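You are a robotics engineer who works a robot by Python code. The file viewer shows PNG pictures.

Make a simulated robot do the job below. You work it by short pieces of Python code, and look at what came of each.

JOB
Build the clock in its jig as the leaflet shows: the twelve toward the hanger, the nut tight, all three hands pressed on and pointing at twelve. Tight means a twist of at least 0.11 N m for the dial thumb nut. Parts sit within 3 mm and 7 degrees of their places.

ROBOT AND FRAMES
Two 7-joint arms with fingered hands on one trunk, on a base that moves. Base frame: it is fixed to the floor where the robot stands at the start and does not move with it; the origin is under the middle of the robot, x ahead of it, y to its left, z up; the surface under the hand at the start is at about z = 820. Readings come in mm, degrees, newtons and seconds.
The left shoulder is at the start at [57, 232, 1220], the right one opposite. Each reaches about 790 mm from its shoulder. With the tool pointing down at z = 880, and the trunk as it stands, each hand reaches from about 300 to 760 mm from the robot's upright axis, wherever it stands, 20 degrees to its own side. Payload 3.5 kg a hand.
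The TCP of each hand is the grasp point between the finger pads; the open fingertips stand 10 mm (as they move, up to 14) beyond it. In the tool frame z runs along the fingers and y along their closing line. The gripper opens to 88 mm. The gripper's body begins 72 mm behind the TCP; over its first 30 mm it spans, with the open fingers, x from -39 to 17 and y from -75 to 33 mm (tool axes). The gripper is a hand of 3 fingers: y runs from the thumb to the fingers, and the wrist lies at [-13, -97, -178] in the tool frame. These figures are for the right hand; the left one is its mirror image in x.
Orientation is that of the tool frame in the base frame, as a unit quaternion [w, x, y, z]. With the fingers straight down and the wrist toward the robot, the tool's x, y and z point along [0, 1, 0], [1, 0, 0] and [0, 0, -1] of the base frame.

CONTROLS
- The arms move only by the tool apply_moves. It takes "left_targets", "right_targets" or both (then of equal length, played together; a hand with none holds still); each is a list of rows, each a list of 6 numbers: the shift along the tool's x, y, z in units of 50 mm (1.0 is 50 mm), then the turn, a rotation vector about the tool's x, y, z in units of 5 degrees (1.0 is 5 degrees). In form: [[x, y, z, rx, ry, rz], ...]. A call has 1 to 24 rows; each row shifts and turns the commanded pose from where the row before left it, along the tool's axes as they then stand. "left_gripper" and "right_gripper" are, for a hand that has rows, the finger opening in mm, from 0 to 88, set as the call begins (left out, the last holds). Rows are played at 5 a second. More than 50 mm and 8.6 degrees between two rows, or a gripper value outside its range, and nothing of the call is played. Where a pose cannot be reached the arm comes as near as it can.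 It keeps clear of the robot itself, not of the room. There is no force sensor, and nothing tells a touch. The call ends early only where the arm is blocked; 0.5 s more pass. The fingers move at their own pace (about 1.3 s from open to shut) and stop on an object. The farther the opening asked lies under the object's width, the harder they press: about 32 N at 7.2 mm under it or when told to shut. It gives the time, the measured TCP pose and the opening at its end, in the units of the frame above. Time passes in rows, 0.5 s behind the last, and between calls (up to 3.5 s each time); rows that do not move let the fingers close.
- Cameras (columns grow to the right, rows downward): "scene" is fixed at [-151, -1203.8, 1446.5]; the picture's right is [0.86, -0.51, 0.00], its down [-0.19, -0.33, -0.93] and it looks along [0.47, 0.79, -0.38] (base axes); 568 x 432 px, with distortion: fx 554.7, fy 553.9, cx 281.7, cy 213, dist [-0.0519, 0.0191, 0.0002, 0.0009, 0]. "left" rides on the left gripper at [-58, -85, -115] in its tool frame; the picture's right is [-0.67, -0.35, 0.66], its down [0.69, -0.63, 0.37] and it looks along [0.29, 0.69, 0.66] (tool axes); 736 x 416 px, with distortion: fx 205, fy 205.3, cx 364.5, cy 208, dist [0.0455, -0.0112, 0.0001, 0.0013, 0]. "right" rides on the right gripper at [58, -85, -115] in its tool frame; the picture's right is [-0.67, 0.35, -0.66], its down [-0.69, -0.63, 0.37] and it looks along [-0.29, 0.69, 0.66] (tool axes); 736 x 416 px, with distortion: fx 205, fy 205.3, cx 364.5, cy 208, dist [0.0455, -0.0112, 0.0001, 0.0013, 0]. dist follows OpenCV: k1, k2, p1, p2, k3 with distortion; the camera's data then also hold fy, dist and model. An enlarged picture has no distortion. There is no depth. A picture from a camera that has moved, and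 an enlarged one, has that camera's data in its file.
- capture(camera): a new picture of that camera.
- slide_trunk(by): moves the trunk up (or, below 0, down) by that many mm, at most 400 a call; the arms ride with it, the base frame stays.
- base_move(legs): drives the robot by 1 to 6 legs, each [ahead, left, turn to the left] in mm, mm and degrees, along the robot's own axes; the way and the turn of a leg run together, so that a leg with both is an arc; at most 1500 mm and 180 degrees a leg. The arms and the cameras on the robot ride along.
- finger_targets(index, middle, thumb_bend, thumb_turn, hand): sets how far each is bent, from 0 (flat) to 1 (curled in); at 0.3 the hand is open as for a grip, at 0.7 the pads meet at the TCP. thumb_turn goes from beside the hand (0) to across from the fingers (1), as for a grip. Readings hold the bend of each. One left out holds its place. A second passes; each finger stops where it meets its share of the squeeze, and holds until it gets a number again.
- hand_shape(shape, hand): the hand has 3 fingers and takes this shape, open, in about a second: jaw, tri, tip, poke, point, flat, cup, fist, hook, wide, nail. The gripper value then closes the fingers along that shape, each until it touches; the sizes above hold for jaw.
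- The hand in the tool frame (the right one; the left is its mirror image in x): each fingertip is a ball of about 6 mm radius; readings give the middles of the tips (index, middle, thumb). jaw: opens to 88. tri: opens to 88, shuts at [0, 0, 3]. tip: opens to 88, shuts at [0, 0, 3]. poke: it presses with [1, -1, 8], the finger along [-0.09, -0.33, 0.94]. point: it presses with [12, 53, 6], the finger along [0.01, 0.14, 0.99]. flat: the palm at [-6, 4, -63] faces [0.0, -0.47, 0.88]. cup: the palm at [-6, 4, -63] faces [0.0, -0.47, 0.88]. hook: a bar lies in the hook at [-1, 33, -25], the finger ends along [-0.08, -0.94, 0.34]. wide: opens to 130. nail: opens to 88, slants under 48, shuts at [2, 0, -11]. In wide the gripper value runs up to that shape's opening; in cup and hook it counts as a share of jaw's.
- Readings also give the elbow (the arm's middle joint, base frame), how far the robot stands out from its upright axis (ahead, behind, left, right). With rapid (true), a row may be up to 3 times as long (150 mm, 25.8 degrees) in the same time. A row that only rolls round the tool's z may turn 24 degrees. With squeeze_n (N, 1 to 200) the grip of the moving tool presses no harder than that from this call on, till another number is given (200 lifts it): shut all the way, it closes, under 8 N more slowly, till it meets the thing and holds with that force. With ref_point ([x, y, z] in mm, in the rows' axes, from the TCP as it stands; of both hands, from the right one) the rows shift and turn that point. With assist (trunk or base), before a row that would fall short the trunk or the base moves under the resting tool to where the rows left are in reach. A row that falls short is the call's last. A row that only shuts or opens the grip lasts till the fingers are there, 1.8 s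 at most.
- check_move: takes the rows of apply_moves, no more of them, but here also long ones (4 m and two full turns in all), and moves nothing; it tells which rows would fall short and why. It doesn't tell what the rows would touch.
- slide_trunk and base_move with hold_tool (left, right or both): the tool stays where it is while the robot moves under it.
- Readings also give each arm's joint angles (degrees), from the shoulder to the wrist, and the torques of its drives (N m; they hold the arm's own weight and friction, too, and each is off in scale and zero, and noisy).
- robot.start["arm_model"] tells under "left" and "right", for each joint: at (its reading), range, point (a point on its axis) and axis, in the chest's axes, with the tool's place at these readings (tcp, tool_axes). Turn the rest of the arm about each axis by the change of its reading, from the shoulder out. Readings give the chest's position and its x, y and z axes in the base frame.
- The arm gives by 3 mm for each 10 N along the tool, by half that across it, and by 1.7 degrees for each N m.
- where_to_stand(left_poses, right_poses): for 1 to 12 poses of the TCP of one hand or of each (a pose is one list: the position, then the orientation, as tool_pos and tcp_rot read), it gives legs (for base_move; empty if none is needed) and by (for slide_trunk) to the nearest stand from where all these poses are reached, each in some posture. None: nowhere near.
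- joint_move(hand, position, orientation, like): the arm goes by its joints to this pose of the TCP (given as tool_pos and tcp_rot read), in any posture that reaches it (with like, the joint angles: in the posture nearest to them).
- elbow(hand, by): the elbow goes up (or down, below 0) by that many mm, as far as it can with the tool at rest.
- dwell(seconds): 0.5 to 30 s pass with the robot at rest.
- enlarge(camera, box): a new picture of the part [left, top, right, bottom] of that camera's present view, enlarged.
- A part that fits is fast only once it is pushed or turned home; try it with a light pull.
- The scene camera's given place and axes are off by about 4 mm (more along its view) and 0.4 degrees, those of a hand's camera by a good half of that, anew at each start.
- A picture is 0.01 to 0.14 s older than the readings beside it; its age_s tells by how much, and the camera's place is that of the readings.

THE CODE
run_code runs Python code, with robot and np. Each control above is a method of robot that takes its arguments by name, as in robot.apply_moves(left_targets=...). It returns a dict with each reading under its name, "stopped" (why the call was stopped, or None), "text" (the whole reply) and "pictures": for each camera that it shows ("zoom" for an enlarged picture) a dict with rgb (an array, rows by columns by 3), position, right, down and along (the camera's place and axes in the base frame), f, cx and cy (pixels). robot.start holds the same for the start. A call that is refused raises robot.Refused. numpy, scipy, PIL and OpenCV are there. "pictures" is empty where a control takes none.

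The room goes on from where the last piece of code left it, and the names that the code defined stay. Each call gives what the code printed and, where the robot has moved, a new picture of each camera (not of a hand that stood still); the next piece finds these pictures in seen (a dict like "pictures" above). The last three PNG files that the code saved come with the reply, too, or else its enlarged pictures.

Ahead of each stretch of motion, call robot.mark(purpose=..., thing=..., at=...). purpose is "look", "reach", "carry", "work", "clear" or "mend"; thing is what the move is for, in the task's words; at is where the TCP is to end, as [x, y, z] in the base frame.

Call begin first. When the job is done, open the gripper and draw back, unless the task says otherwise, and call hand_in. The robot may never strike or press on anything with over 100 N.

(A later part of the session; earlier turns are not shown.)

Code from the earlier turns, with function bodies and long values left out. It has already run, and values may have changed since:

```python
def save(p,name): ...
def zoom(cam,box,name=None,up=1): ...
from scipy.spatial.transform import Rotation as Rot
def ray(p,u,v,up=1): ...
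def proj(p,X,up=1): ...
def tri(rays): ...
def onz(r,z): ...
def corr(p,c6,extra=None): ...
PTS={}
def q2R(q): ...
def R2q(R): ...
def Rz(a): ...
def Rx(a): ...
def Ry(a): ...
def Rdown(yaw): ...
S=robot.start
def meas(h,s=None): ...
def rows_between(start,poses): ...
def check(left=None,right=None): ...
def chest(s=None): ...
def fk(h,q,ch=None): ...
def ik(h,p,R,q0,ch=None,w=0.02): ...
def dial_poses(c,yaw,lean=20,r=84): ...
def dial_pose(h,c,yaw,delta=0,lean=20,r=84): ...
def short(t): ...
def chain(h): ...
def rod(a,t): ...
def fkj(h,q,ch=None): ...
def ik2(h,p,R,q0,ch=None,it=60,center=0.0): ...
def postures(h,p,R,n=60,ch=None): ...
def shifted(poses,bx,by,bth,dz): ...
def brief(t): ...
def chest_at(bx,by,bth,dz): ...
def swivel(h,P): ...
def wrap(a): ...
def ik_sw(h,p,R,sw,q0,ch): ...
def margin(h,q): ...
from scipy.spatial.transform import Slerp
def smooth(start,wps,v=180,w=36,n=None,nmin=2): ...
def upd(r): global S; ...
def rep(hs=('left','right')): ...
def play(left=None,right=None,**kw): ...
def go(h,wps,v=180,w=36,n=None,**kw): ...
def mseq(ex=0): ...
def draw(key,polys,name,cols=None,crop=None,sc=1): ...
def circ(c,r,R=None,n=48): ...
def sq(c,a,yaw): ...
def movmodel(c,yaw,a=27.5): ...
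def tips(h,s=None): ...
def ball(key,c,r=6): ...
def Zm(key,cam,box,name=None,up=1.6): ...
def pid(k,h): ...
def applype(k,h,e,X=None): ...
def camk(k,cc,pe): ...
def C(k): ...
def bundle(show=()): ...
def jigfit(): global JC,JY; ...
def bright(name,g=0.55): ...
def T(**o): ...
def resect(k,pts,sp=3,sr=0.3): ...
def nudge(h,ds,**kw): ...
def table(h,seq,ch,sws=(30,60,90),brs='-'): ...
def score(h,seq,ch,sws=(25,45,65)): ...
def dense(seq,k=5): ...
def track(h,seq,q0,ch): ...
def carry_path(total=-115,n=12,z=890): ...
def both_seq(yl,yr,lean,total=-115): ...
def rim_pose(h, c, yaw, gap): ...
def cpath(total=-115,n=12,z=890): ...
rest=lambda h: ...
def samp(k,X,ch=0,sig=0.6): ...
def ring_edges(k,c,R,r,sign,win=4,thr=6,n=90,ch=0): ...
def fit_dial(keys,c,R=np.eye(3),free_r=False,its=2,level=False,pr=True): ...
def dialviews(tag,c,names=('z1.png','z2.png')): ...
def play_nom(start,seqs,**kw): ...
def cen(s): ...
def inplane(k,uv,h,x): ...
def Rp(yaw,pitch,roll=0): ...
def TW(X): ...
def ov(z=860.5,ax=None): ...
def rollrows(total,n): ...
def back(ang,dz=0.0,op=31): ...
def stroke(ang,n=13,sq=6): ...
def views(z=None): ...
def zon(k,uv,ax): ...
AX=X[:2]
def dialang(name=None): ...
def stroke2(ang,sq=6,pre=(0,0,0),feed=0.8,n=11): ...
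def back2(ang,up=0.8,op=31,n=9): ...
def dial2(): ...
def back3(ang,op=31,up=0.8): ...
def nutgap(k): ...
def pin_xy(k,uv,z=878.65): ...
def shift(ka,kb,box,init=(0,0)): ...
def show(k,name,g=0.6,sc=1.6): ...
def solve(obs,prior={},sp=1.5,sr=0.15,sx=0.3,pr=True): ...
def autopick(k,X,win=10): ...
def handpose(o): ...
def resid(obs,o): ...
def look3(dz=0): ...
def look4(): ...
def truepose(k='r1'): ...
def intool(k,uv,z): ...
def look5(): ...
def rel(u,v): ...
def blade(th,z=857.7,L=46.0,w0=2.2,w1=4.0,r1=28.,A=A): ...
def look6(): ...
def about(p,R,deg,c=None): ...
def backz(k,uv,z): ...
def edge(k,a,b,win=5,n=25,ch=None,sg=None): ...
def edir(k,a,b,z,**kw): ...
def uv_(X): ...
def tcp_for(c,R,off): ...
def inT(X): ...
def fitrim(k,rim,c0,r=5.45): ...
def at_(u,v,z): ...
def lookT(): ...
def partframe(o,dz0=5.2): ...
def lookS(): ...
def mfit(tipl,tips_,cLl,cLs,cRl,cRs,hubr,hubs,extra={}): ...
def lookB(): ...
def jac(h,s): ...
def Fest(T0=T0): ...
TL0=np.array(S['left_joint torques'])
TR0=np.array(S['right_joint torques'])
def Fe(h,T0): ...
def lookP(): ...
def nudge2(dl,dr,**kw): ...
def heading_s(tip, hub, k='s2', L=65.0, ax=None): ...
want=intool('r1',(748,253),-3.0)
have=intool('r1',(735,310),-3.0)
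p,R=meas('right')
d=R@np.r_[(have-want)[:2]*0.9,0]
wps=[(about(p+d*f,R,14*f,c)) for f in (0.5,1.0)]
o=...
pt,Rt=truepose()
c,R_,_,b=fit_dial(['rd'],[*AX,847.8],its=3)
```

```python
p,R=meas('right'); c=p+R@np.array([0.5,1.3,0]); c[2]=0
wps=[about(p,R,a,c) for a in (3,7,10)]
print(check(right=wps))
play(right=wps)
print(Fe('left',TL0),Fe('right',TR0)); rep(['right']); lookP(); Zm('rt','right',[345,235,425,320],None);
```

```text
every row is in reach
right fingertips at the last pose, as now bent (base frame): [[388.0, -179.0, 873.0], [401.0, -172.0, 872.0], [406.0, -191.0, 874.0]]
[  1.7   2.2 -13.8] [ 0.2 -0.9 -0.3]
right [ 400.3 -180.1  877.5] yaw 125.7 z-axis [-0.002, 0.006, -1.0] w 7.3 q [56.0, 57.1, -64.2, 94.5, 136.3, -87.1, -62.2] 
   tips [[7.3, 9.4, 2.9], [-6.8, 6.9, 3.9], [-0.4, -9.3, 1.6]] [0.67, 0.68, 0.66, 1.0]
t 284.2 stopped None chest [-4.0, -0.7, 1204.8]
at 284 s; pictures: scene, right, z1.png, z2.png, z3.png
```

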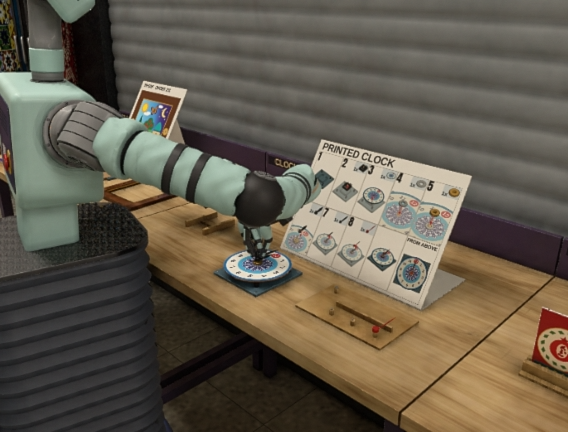

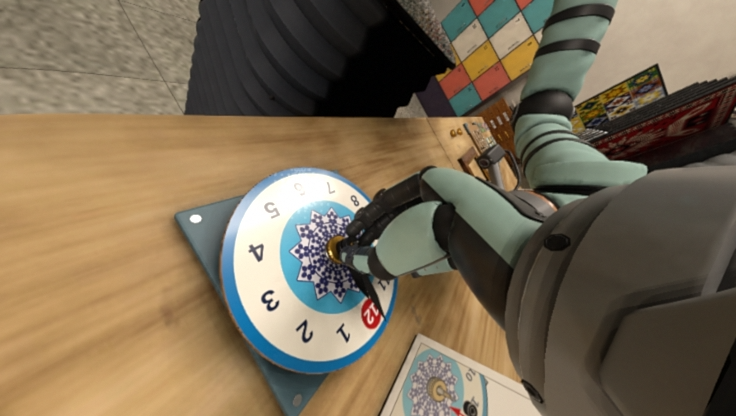

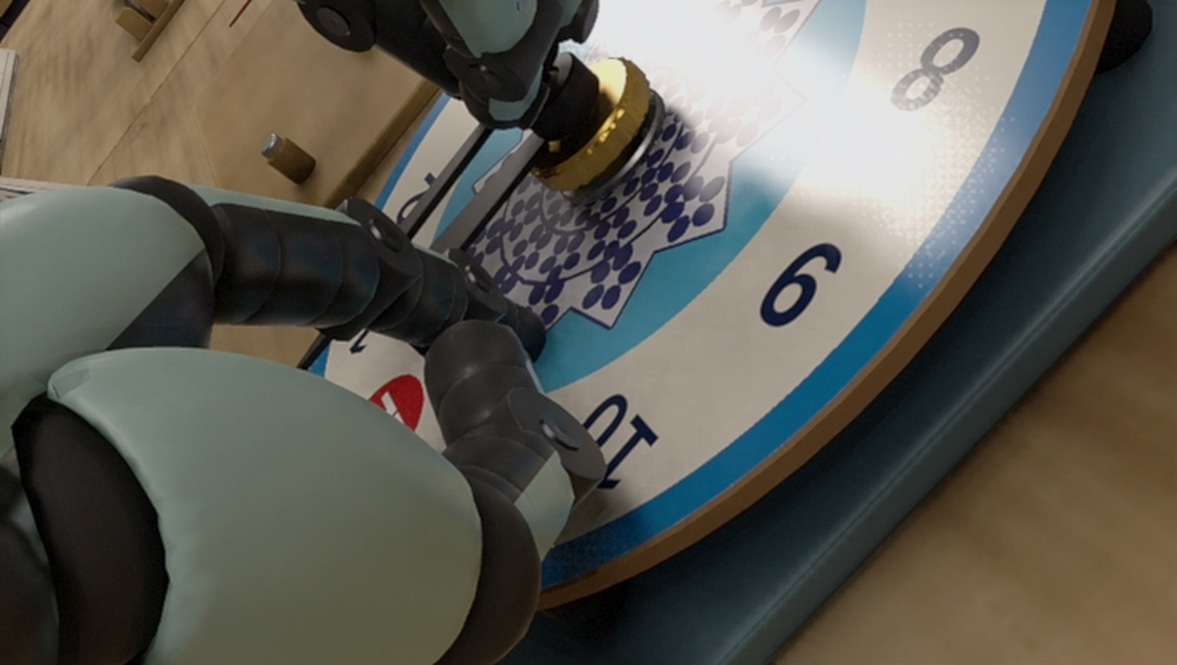

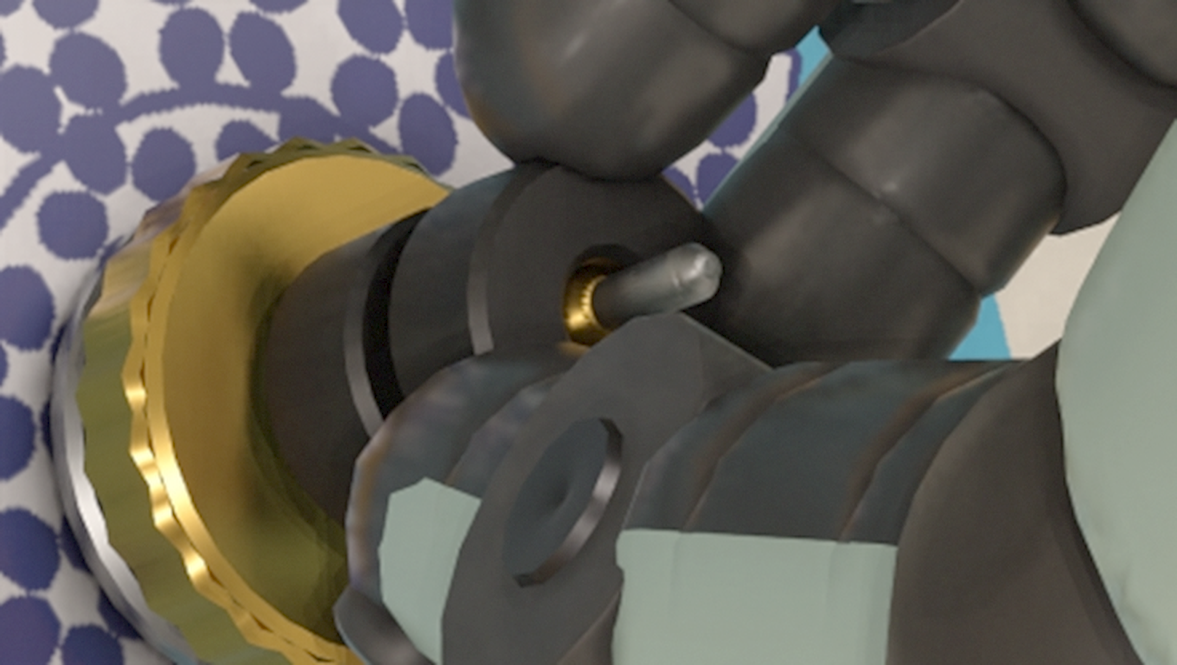

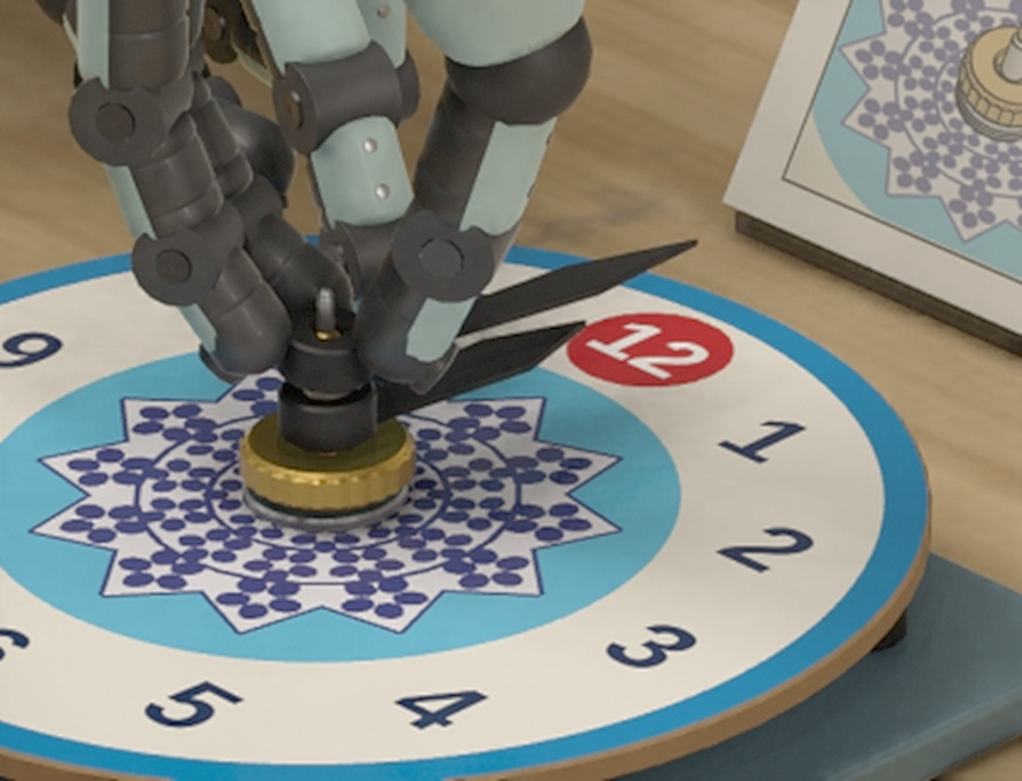

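```python
print(heading_s((697,242),(327,330)))
p,R=meas('right'); c=p+R@np.array([0.5,1.3,0]); c[2]=0
wps=[about(p,R,4.5,c),about(p-[0,0,2.0],R,5.5,c),about(p-[0,0,3.2],R,5.5,c)]
ck=check(right=wps); print(ck)
if ck.startswith('every'):
    robot.mark(purpose='work',thing='minute hand',at=[float(v) for v in wps[-1][0]])
    play(right=wps)
    print(Fe('left',TL0),Fe('right',TR0)); rep(['right']); lookP(); Zm('rt','right',[345,235,425,320],None);
```

```text
(np.float64(11.2), np.float64(-8.1), array([ 399.2, -181.3,  872.4]))
every row is in reach
right fingertips at the last pose, as now bent (base frame): [[389.0, -180.0, 869.0], [401.0, -173.0, 868.0], [407.0, -190.0, 870.0]]
[  2.4   1.9 -14.5] [ 0.2 -3.6 -1. ]
right [ 399.1 -182.8  873.5] yaw 131.6 z-axis [0.007, 0.005, -1.0] w 7.3 q [57.0, 55.5, -64.8, 92.7, 137.7, -91.2, -65.3] 
   tips [[7.3, 9.4, 2.9], [-6.8, 6.9, 3.9], [-0.4, -9.3, 1.6]] [0.67, 0.68, 0.66, 1.0]
t 285.0 stopped None chest [-4.4, -0.6, 1204.9]
at 285 s; pictures: scene, right, left, z1.png, z2.png, z3.png
```

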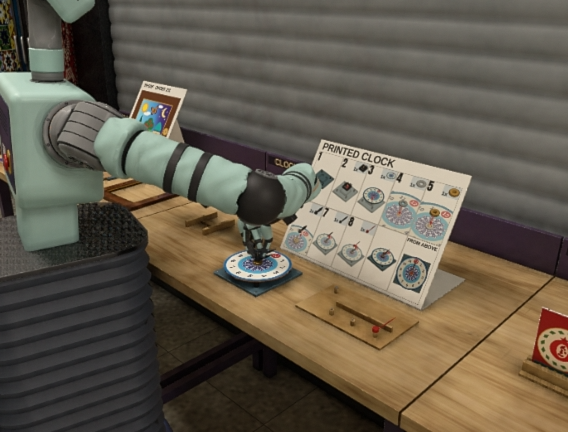

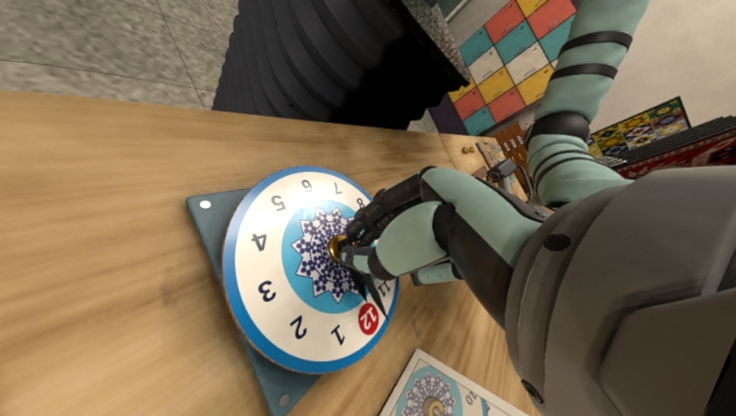

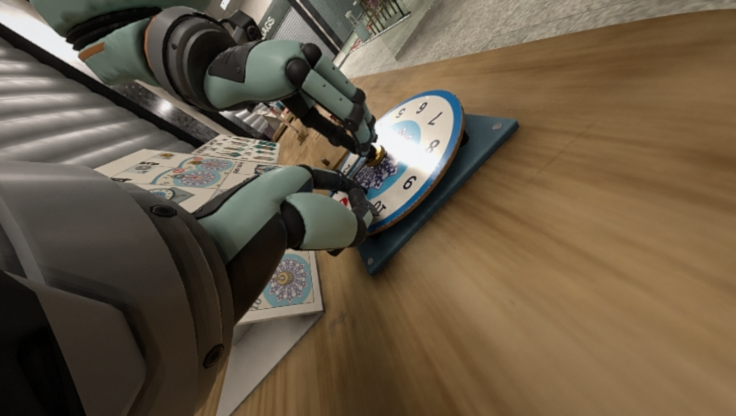

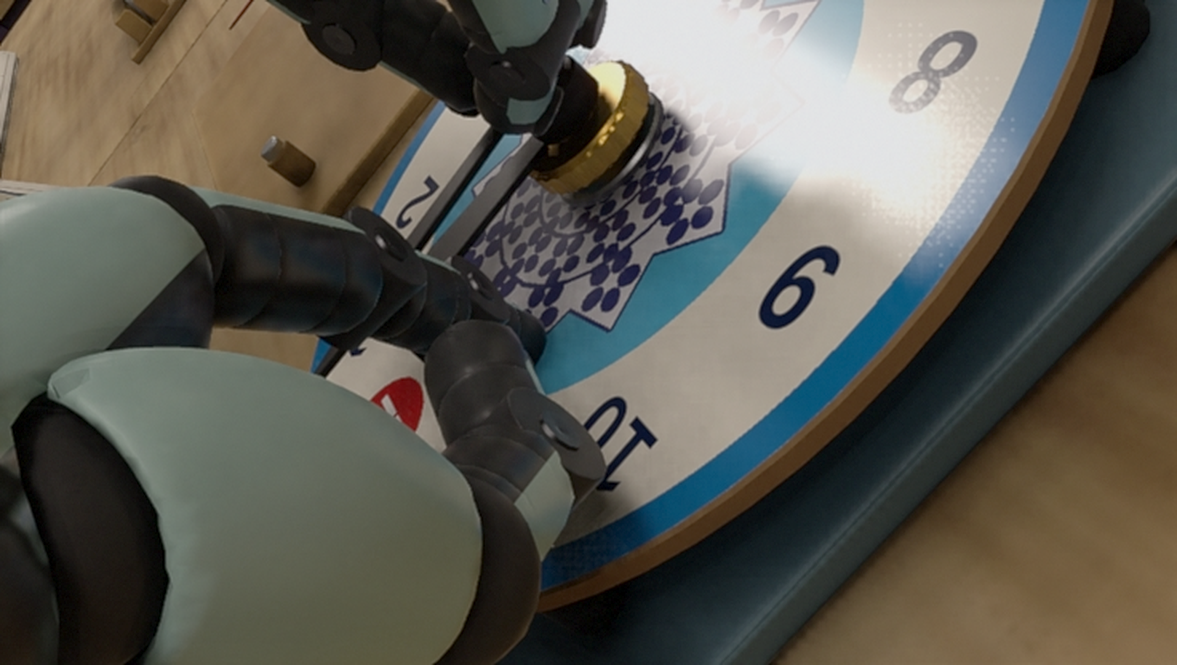

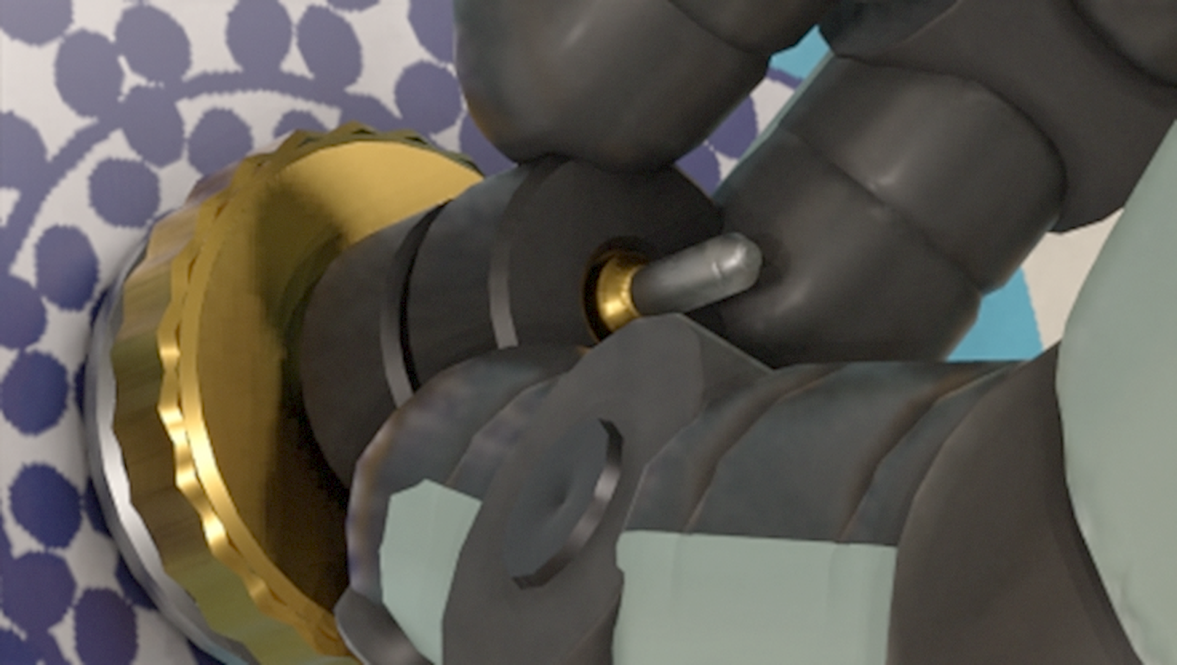

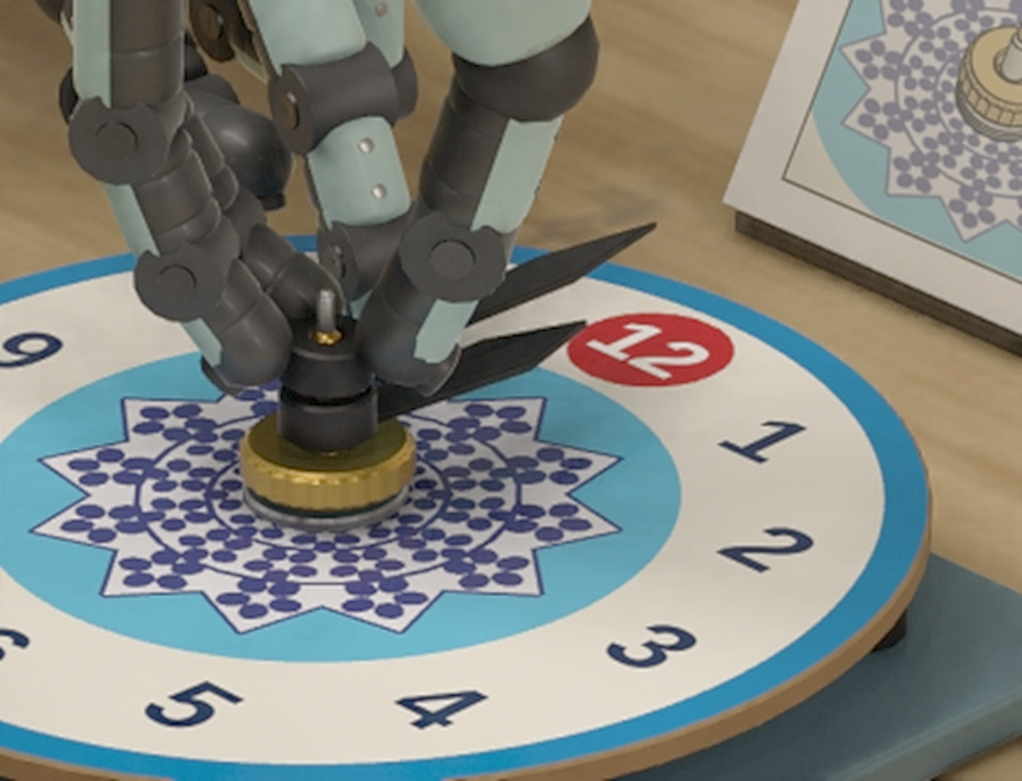

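```python
print(heading_s((655,224),(328,337)))
robot.mark(purpose='clear',thing='minute hand',at=[399,-183,884])
nudge('right',[[0,0,0.5,0,0,0],[0,0,3,0,0,-2],[0,0,4,0,0,-5]],grip=20,squeeze_n=200)
print(Fe('left',TL0)); rep(['right']); lookP(); Zm('rt','right',[345,235,425,320],None);
```

```text
(np.float64(18.4), np.float64(-7.2), array([ 399.3, -181.4,  871.4]))
[  1.8   2.3 -14.3]
right [ 399.5 -183.5  879.5] yaw 124.4 z-axis [0.004, -0.001, -1.0] w 21.1 q [56.8, 58.2, -65.1, 95.6, 136.1, -85.1, -61.6] 
   tips [[6.9, 16.2, 3.0], [-7.2, 15.5, 3.1], [0.1, -15.6, 2.3]] [0.61, 0.61, 0.6, 1.0]
t 286.9 stopped None chest [-5.0, -0.9, 1205.1]
at 287 s; pictures: scene, right, left, z1.png, z2.png, z3.png
```

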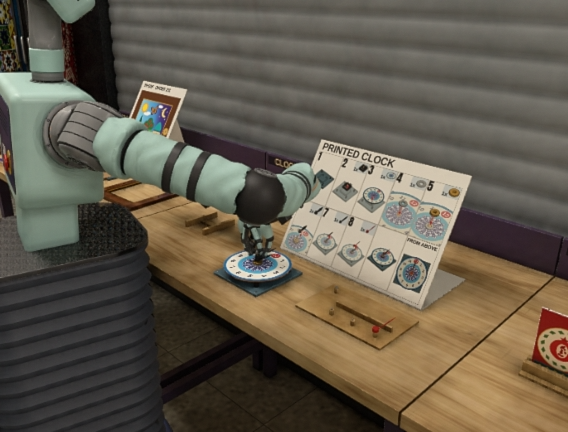

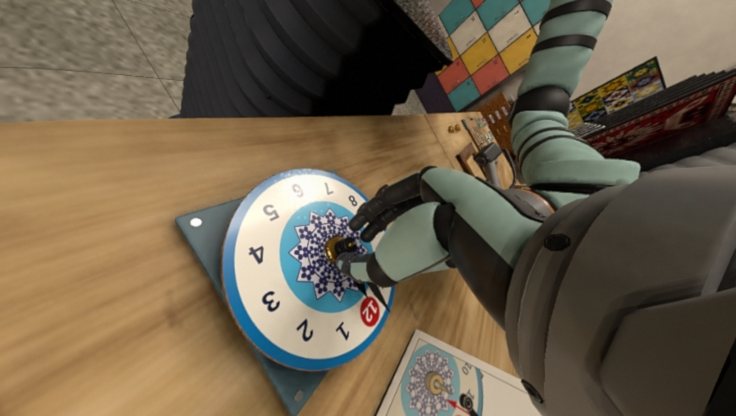

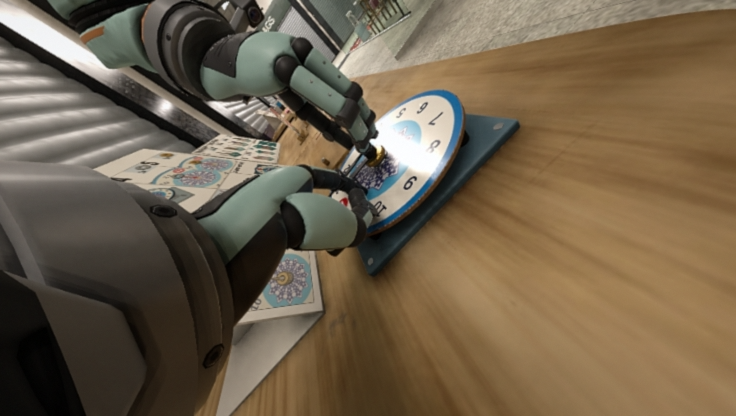

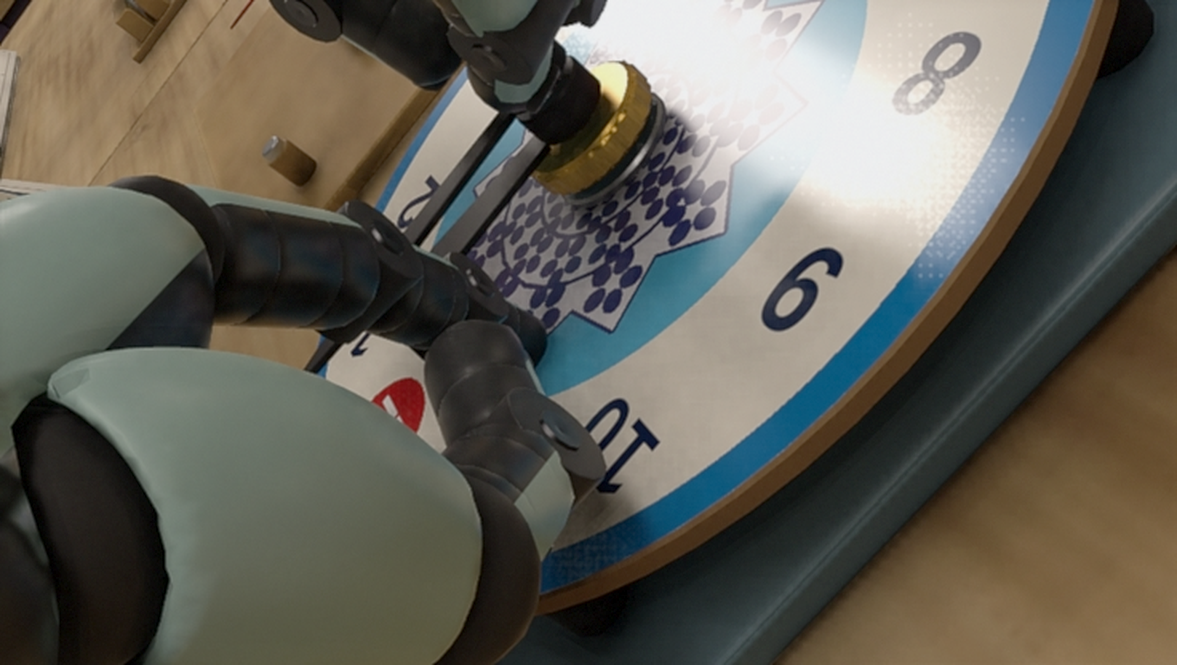

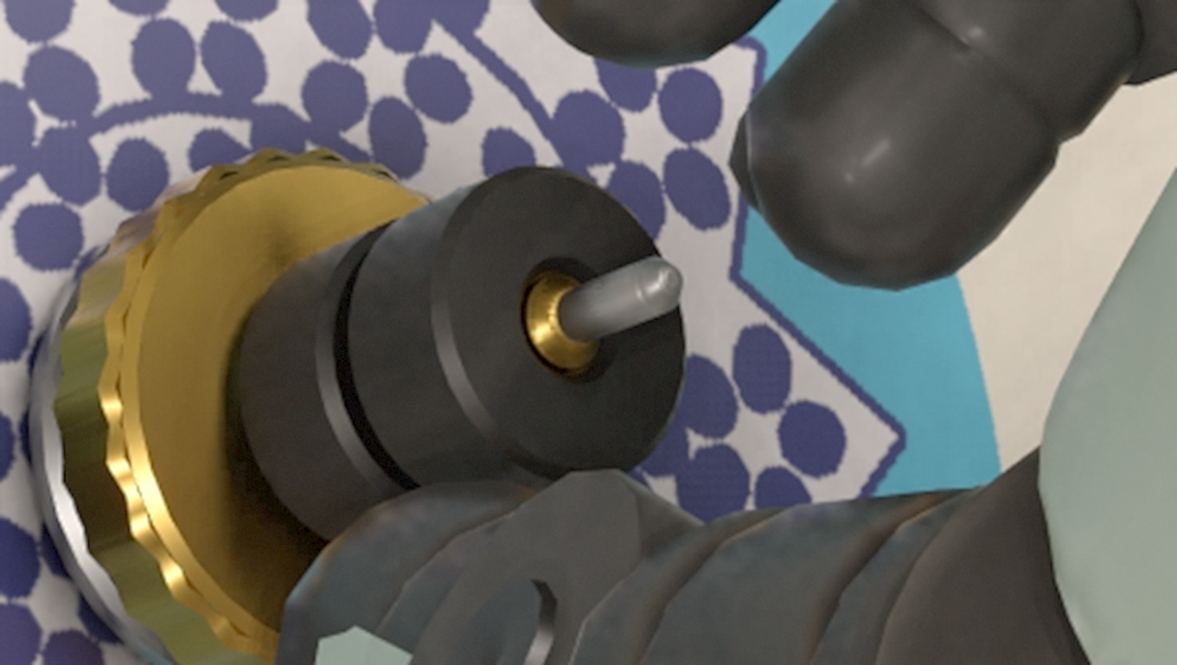

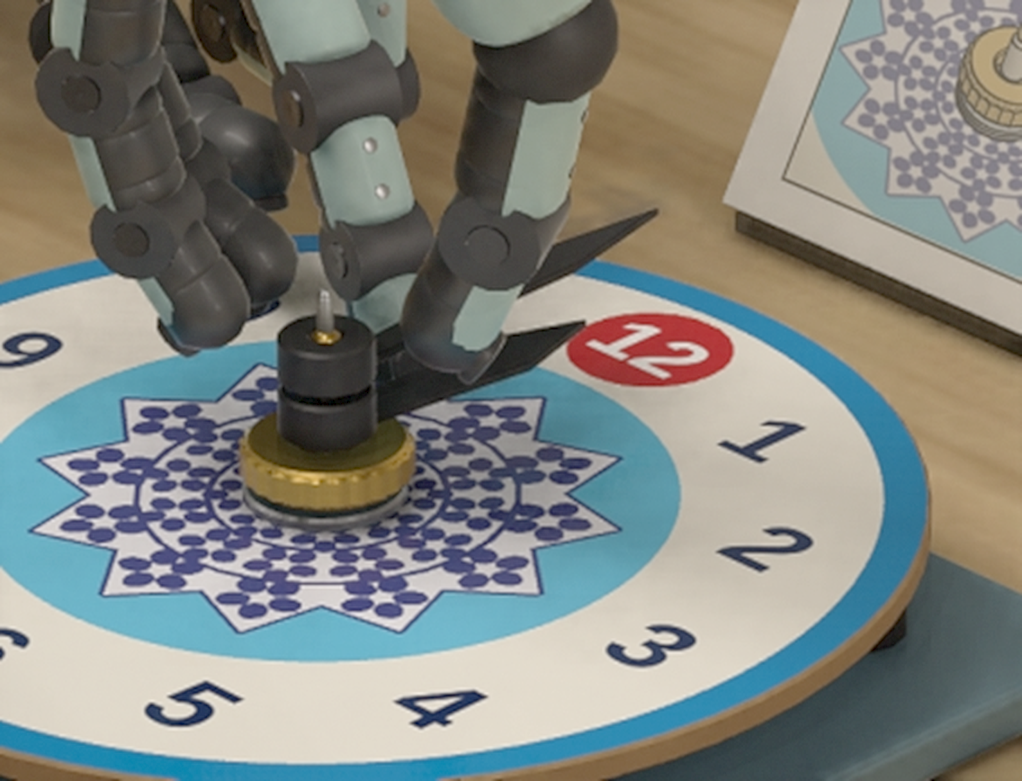

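```python
print(heading_s((657,210),(325,335)))
p,R=meas('right'); pl,Rl=meas('left')
SH=PTS['sechub'].copy()
Rs=Rp(101,0); pre=tcp_for([SH[0],SH[1],SH[2]],Rs,[0.0,1.5,0.6])+[0,0,13]
wr=[(p+[1,-3,15],Rp(121,0)),(np.array([412,-225,905.]),Rp(115,0)),(np.array([458,-470,890.]),Rp(103,0)),(pre+[0,1,9],Rs),(pre,Rs)]
RLo=np.array([[0.83,0.47,-0.304],[0.44,-0.88,-0.163],[-0.35,0.0,-0.939]]); RLo=Rot.from_matrix(RLo).as_matrix()
wl=[(pl+[0,2,14],Rl),(pl+[6,28,28],Slerp([0,1],Rot.from_matrix(np.array([Rl,RLo])))(0.4).as_matrix()),(np.array([444,-24,872.]),RLo)]
print(pre,check(right=wr+[(pre-[0,0,14],Rs)]),check(left=wl))
```

```text
(np.float64(17.7), np.float64(-5.1), array([ 398.9, -181.2,  871.7]))
[ 468.74 -525.82  858.93] right hand would fall short: row 4, 5, 6 (row 4: the arm is stretched; short by 25.0 mm and 1.0 degrees; the last pose is in reach with the trunk moved by -150.0 mm; with assist the robot looks for a place from which the rows are in reach)
right fingertips at the last pose, as now bent (base frame): [[460.0, -510.0, 842.0], [473.0, -508.0, 842.0], [473.0, -541.0, 843.0]] every row is in reach
left fingertips at the last pose, as now bent (base frame): [[459.0, -74.0, 869.0], [463.0, -7.0, 909.0], [452.0, -49.0, 892.0]]
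at 287 s; pictures: scene
```

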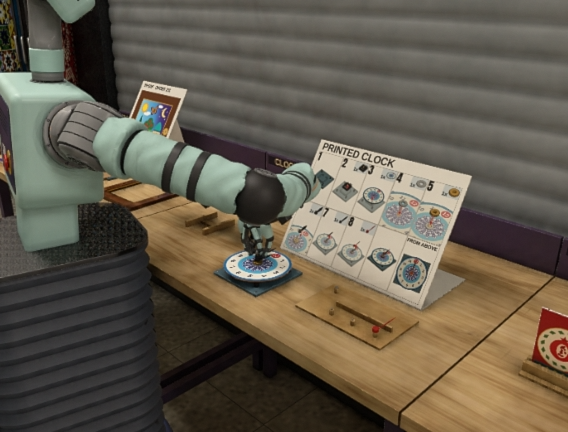

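```python
hs=np.degrees(np.arctan2(*(PTS['sectip']-SH)[1::-1])); print(hs)
Rs=Rp(hs,0); pre=tcp_for(SH,Rs,[0.0,1.5,0.6])+[0,0,13]
wr=[(p+[1,-2,14],Rp(120,0)),(np.array([410,-215,905.]),Rp(104,0)),(np.array([455,-460,890.]),Rp(34,0)),(pre+[0,1.5,9],Rp(hs+2,0)),(pre,Rs)]
print(pre,check(right=wr+[(pre-[0,0,14],Rs),(pre+[0,0,20],Rs),(np.array([398,-182,898.]),Rp(15,0)),(np.array([398,-182,876.]),Rp(15,0))]))
pr_=smooth((p,R),wr,v=170,w=38); pl_=smooth((pl,Rl),wl,v=70,w=22); print(len(pr_),len(pl_))
robot.mark(purpose='reach',thing='second hand',at=[float(v) for v in pre-[0,0,13]])
play(left=pl_,right=pr_)
rep()
def lookC():
    Zm('r1','right',[320,212,390,272],'z2.png'); Zm('s1','scene',[354,305,398,339],'z3.png',up=1.8); Zm('l1','left',[362,38,402,72],'z1.png'); Zm('rw','right',[220,90,460,360],None)
    for n in ('z1.png','z2.png','z3.png'): bright(n,0.7)
lookC()
```

```text
13.659171239140457
[ 467.   -524.7   858.93] every row is in reach
right fingertips at the last pose, as now bent (base frame): [[412.0, -170.0, 873.0], [416.0, -184.0, 873.0], [383.0, -185.0, 874.0]]
17 10
left [444.  -23.1 868.4] yaw -62.3 z-axis [-0.306, -0.143, -0.941] w 80.5 q [53.0, 28.7, -54.6, 85.9, 95.8, -67.4, 14.2] 
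   tips [[-9.8, 53.0, 0.1], [8.0, -6.2, -48.7], [-13.4, 26.1, -23.0]] [0.29, 1.0, 0.98, 0.88]
right [ 468.  -524.5  856.7] yaw 13.8 z-axis [-0.005, 0.004, -1.0] w 21.1 q [36.5, 87.0, -63.0, 79.8, 124.8, -26.7, -24.5] 
   tips [[6.9, 16.2, 3.0], [-7.2, 15.5, 3.1], [0.1, -15.6, 2.3]] [0.61, 0.61, 0.6, 1.0]
t 290.8 stopped None chest [-2.0, -1.5, 1204.7]
at 291 s; pictures: scene, right, left, z1.png, z2.png, z3.png
```

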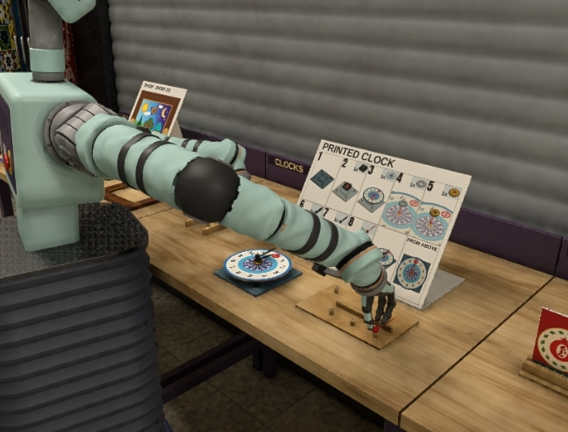

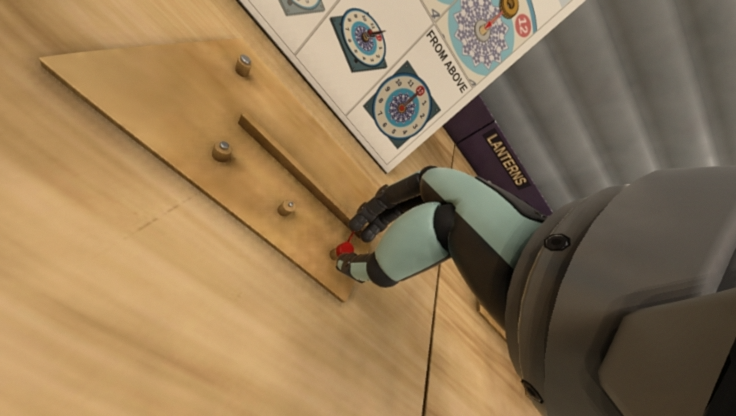

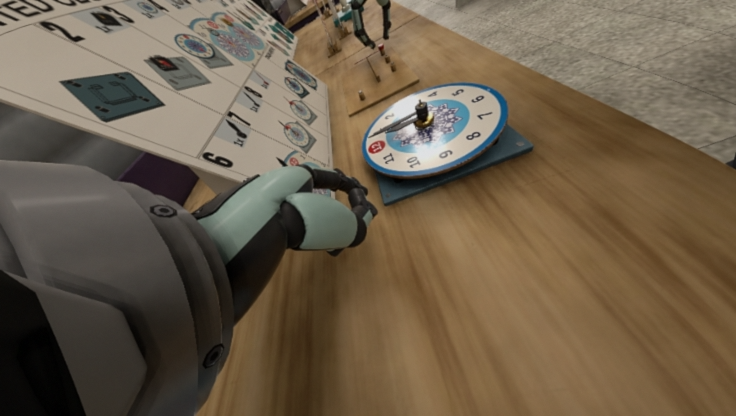

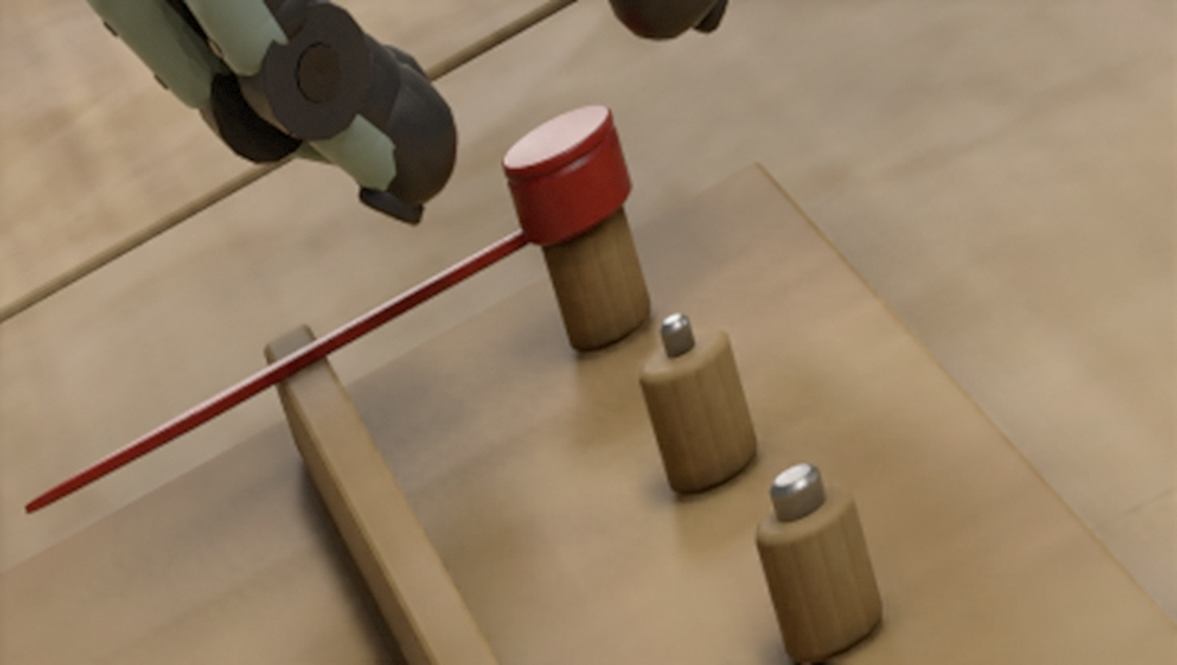

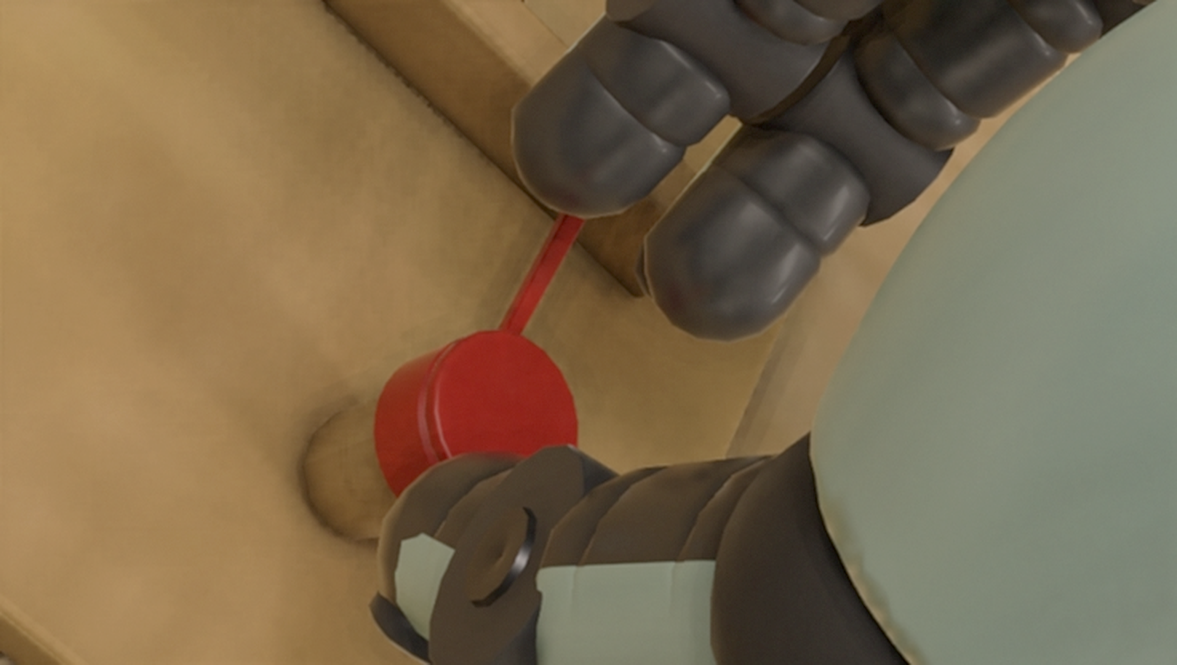

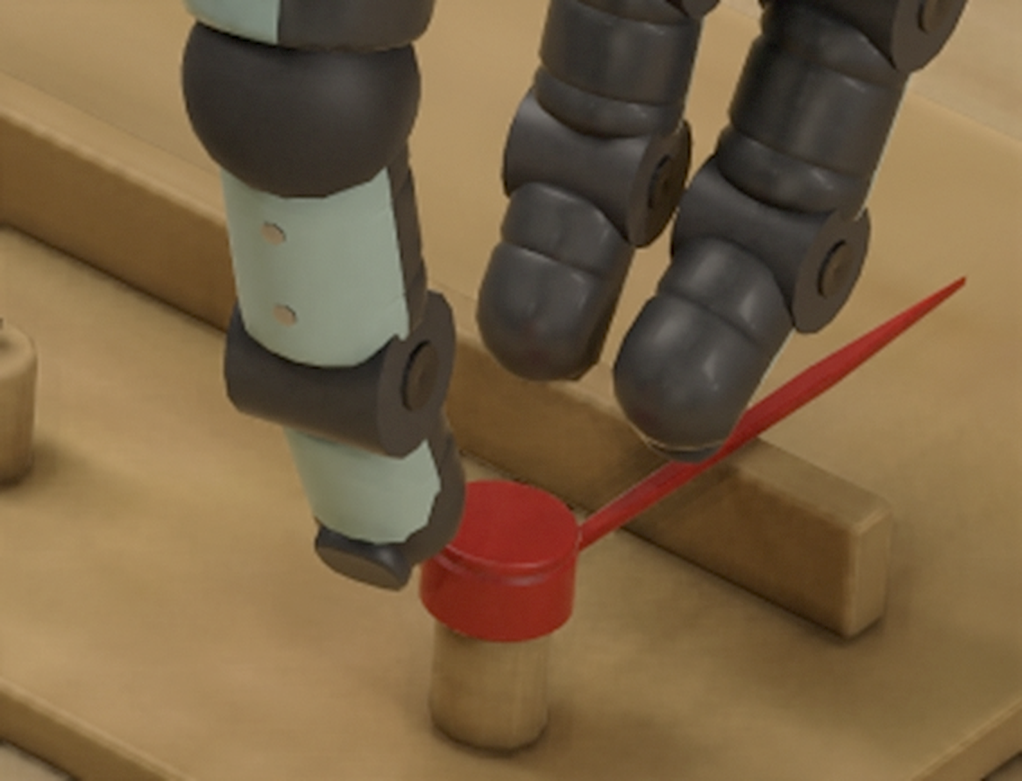

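```python
print({n:autopick('rw',PTS[n]) for n in ('peg1','peg2','peg3')})
o=solve(dict(cap=dict(r1=(508,412),s1=(501,522),l1=(557,137)),tip=dict(l1=(27,508),s1=(965,279)),peg3=dict(l1=(675,319)),peg2=dict(l1=(794,474)),
 index=dict(r1=(586,142),s1=(543,313)),middle=dict(r1=(724,262),s1=(682,381))),prior=dict(cap=PTS['sechub'],peg2=PTS['peg2'],peg3=PTS['peg3'],tip=PTS['sectip']),sx=0.25)
pt,Rt=truepose(); print(pt,{n:inT(o[n]) for n in ('cap','tip','index','middle')})
print('blade',[intool('r1',uv,(pt[2]-838.3)) for uv in ((512,328),(570,219))])
Zm('sd','scene',[215,240,300,300],'z3.png',up=1.8); Zm('l2','left',[364,90,444,150],'z1.png'); bright('z1.png',0.7)
```

```text
{'peg1': (np.float64(357.0), np.float64(-74.0)), 'peg2': (np.float64(302.0), np.float64(137.0)), 'peg3': (np.float64(465.0), np.float64(282.0))}
('right', 468.0, -524.5, 856.7) [-0.92  0.14  1.16  0.04 -0.   -0.04]
('left', 444.0, -23.1, 868.4) [ 0.54  0.07 -1.   -0.01 -0.06  0.03]
{'cap': array([ 468.61, -524.4 ,  845.47]), 'tip': array([ 535.02, -508.14,  838.56]), 'peg3': array([ 455.14, -471.31,  840.4 ]), 'peg2': array([ 441.97, -418.  ,  840.5 ]), 'index': array([ 482.21, -512.26,  854.41]), 'middle': array([ 486.12, -526.03,  854.46])} rms 0.52 max 1.4
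[ 467.73 -522.58  859.07] {'cap': array([-2.1,  0.5, 13.6]), 'tip': array([-2.1, 68.9, 20.3]), 'index': array([ 6.6, 16.5,  4.6]), 'middle': array([-7.8, 17.1,  4.5])}
blade [array([-2.44, 11.46, 20.77]), array([-2.3 , 23.15, 20.77])]
at 291 s; pictures: z3.png, z1.png
```

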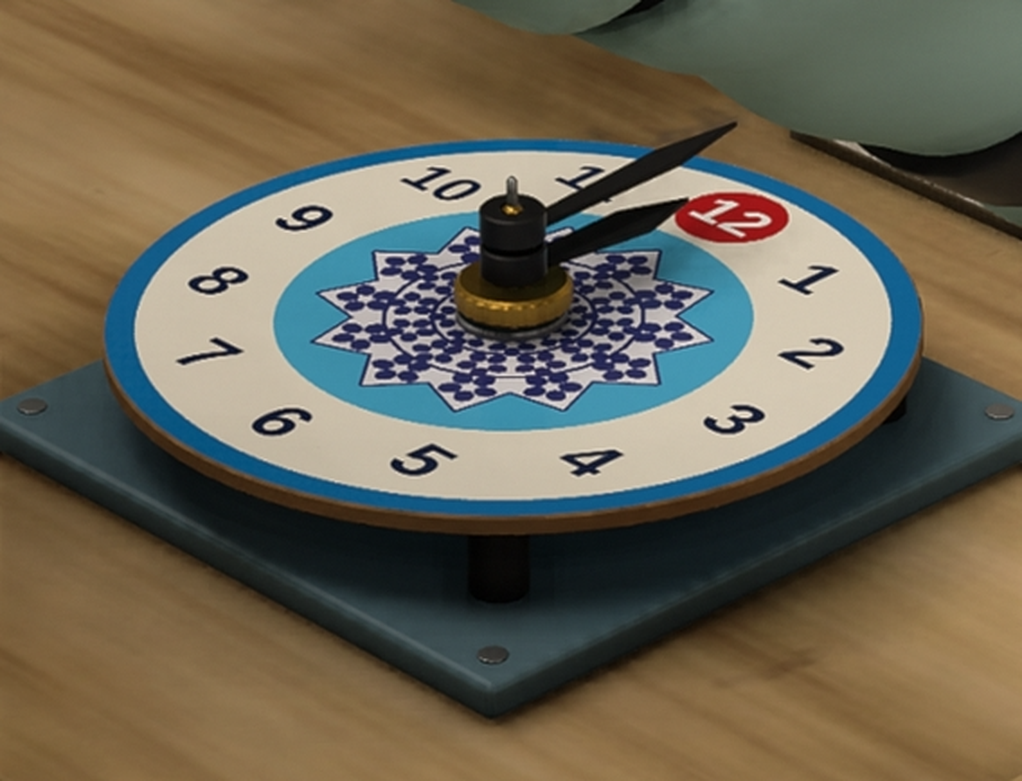

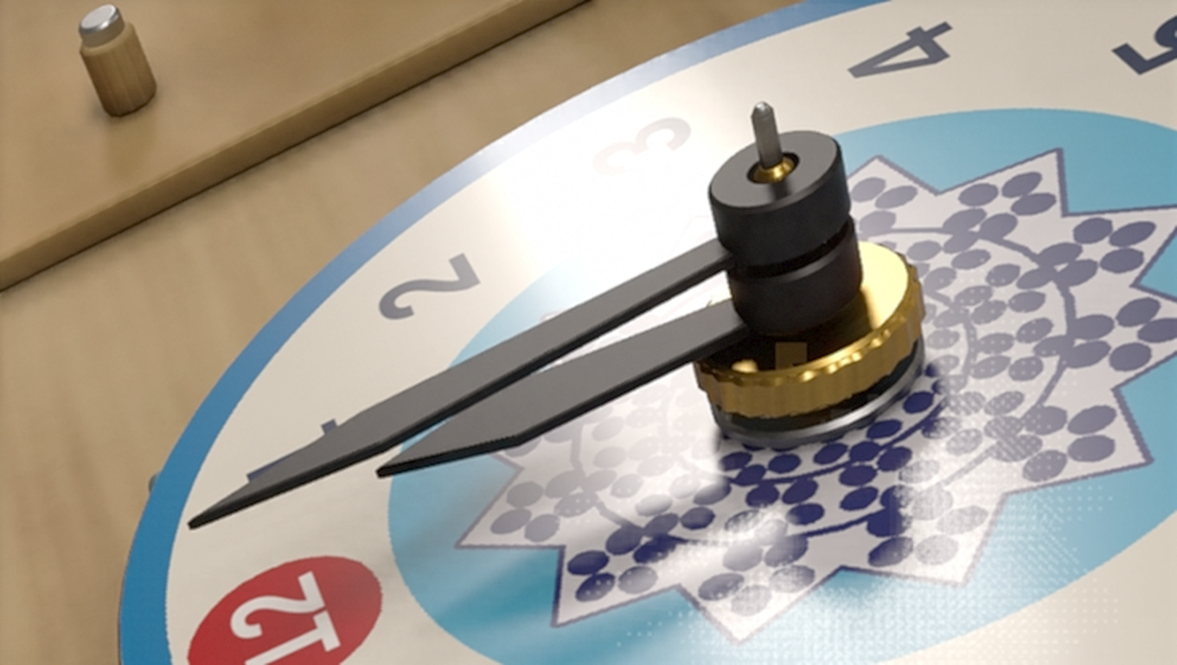

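```python
upd(robot.apply_moves(right_targets=[[-1.1/50,-1.4/50,2.5/50,0,0,0],[-0.4/50,-0.5/50,4.5/50,0,0,0],[0,0,3.2/50,0,0,0],[0,0,1.2/50,0,0,0]],right_gripper=18))
rep(['right'])
def lookC():
    Zm('r1','right',[332,224,372,260],'z2.png'); Zm('s1','scene',[354,305,398,339],'z3.png',up=1.8); Zm('l1','left',[362,38,402,72],'z1.png')
    for n in ('z1.png','z2.png','z3.png'): bright(n,0.7)
lookC()
```

```text
right [ 466.7 -525.8  847.5] yaw 14.0 z-axis [-0.006, 0.002, -1.0] w 17.1 q [35.3, 85.7, -62.2, 78.4, 125.5, -26.5, -26.4] 
   tips [[6.9, 14.5, 2.6], [-6.4, 14.3, 3.9], [0.2, -15.5, 3.8]] [0.62, 0.62, 0.62, 1.0]
t 292.6 stopped None chest [-1.7, -1.6, 1204.7]
at 293 s; pictures: scene, right, z1.png, z2.png, z3.png
```

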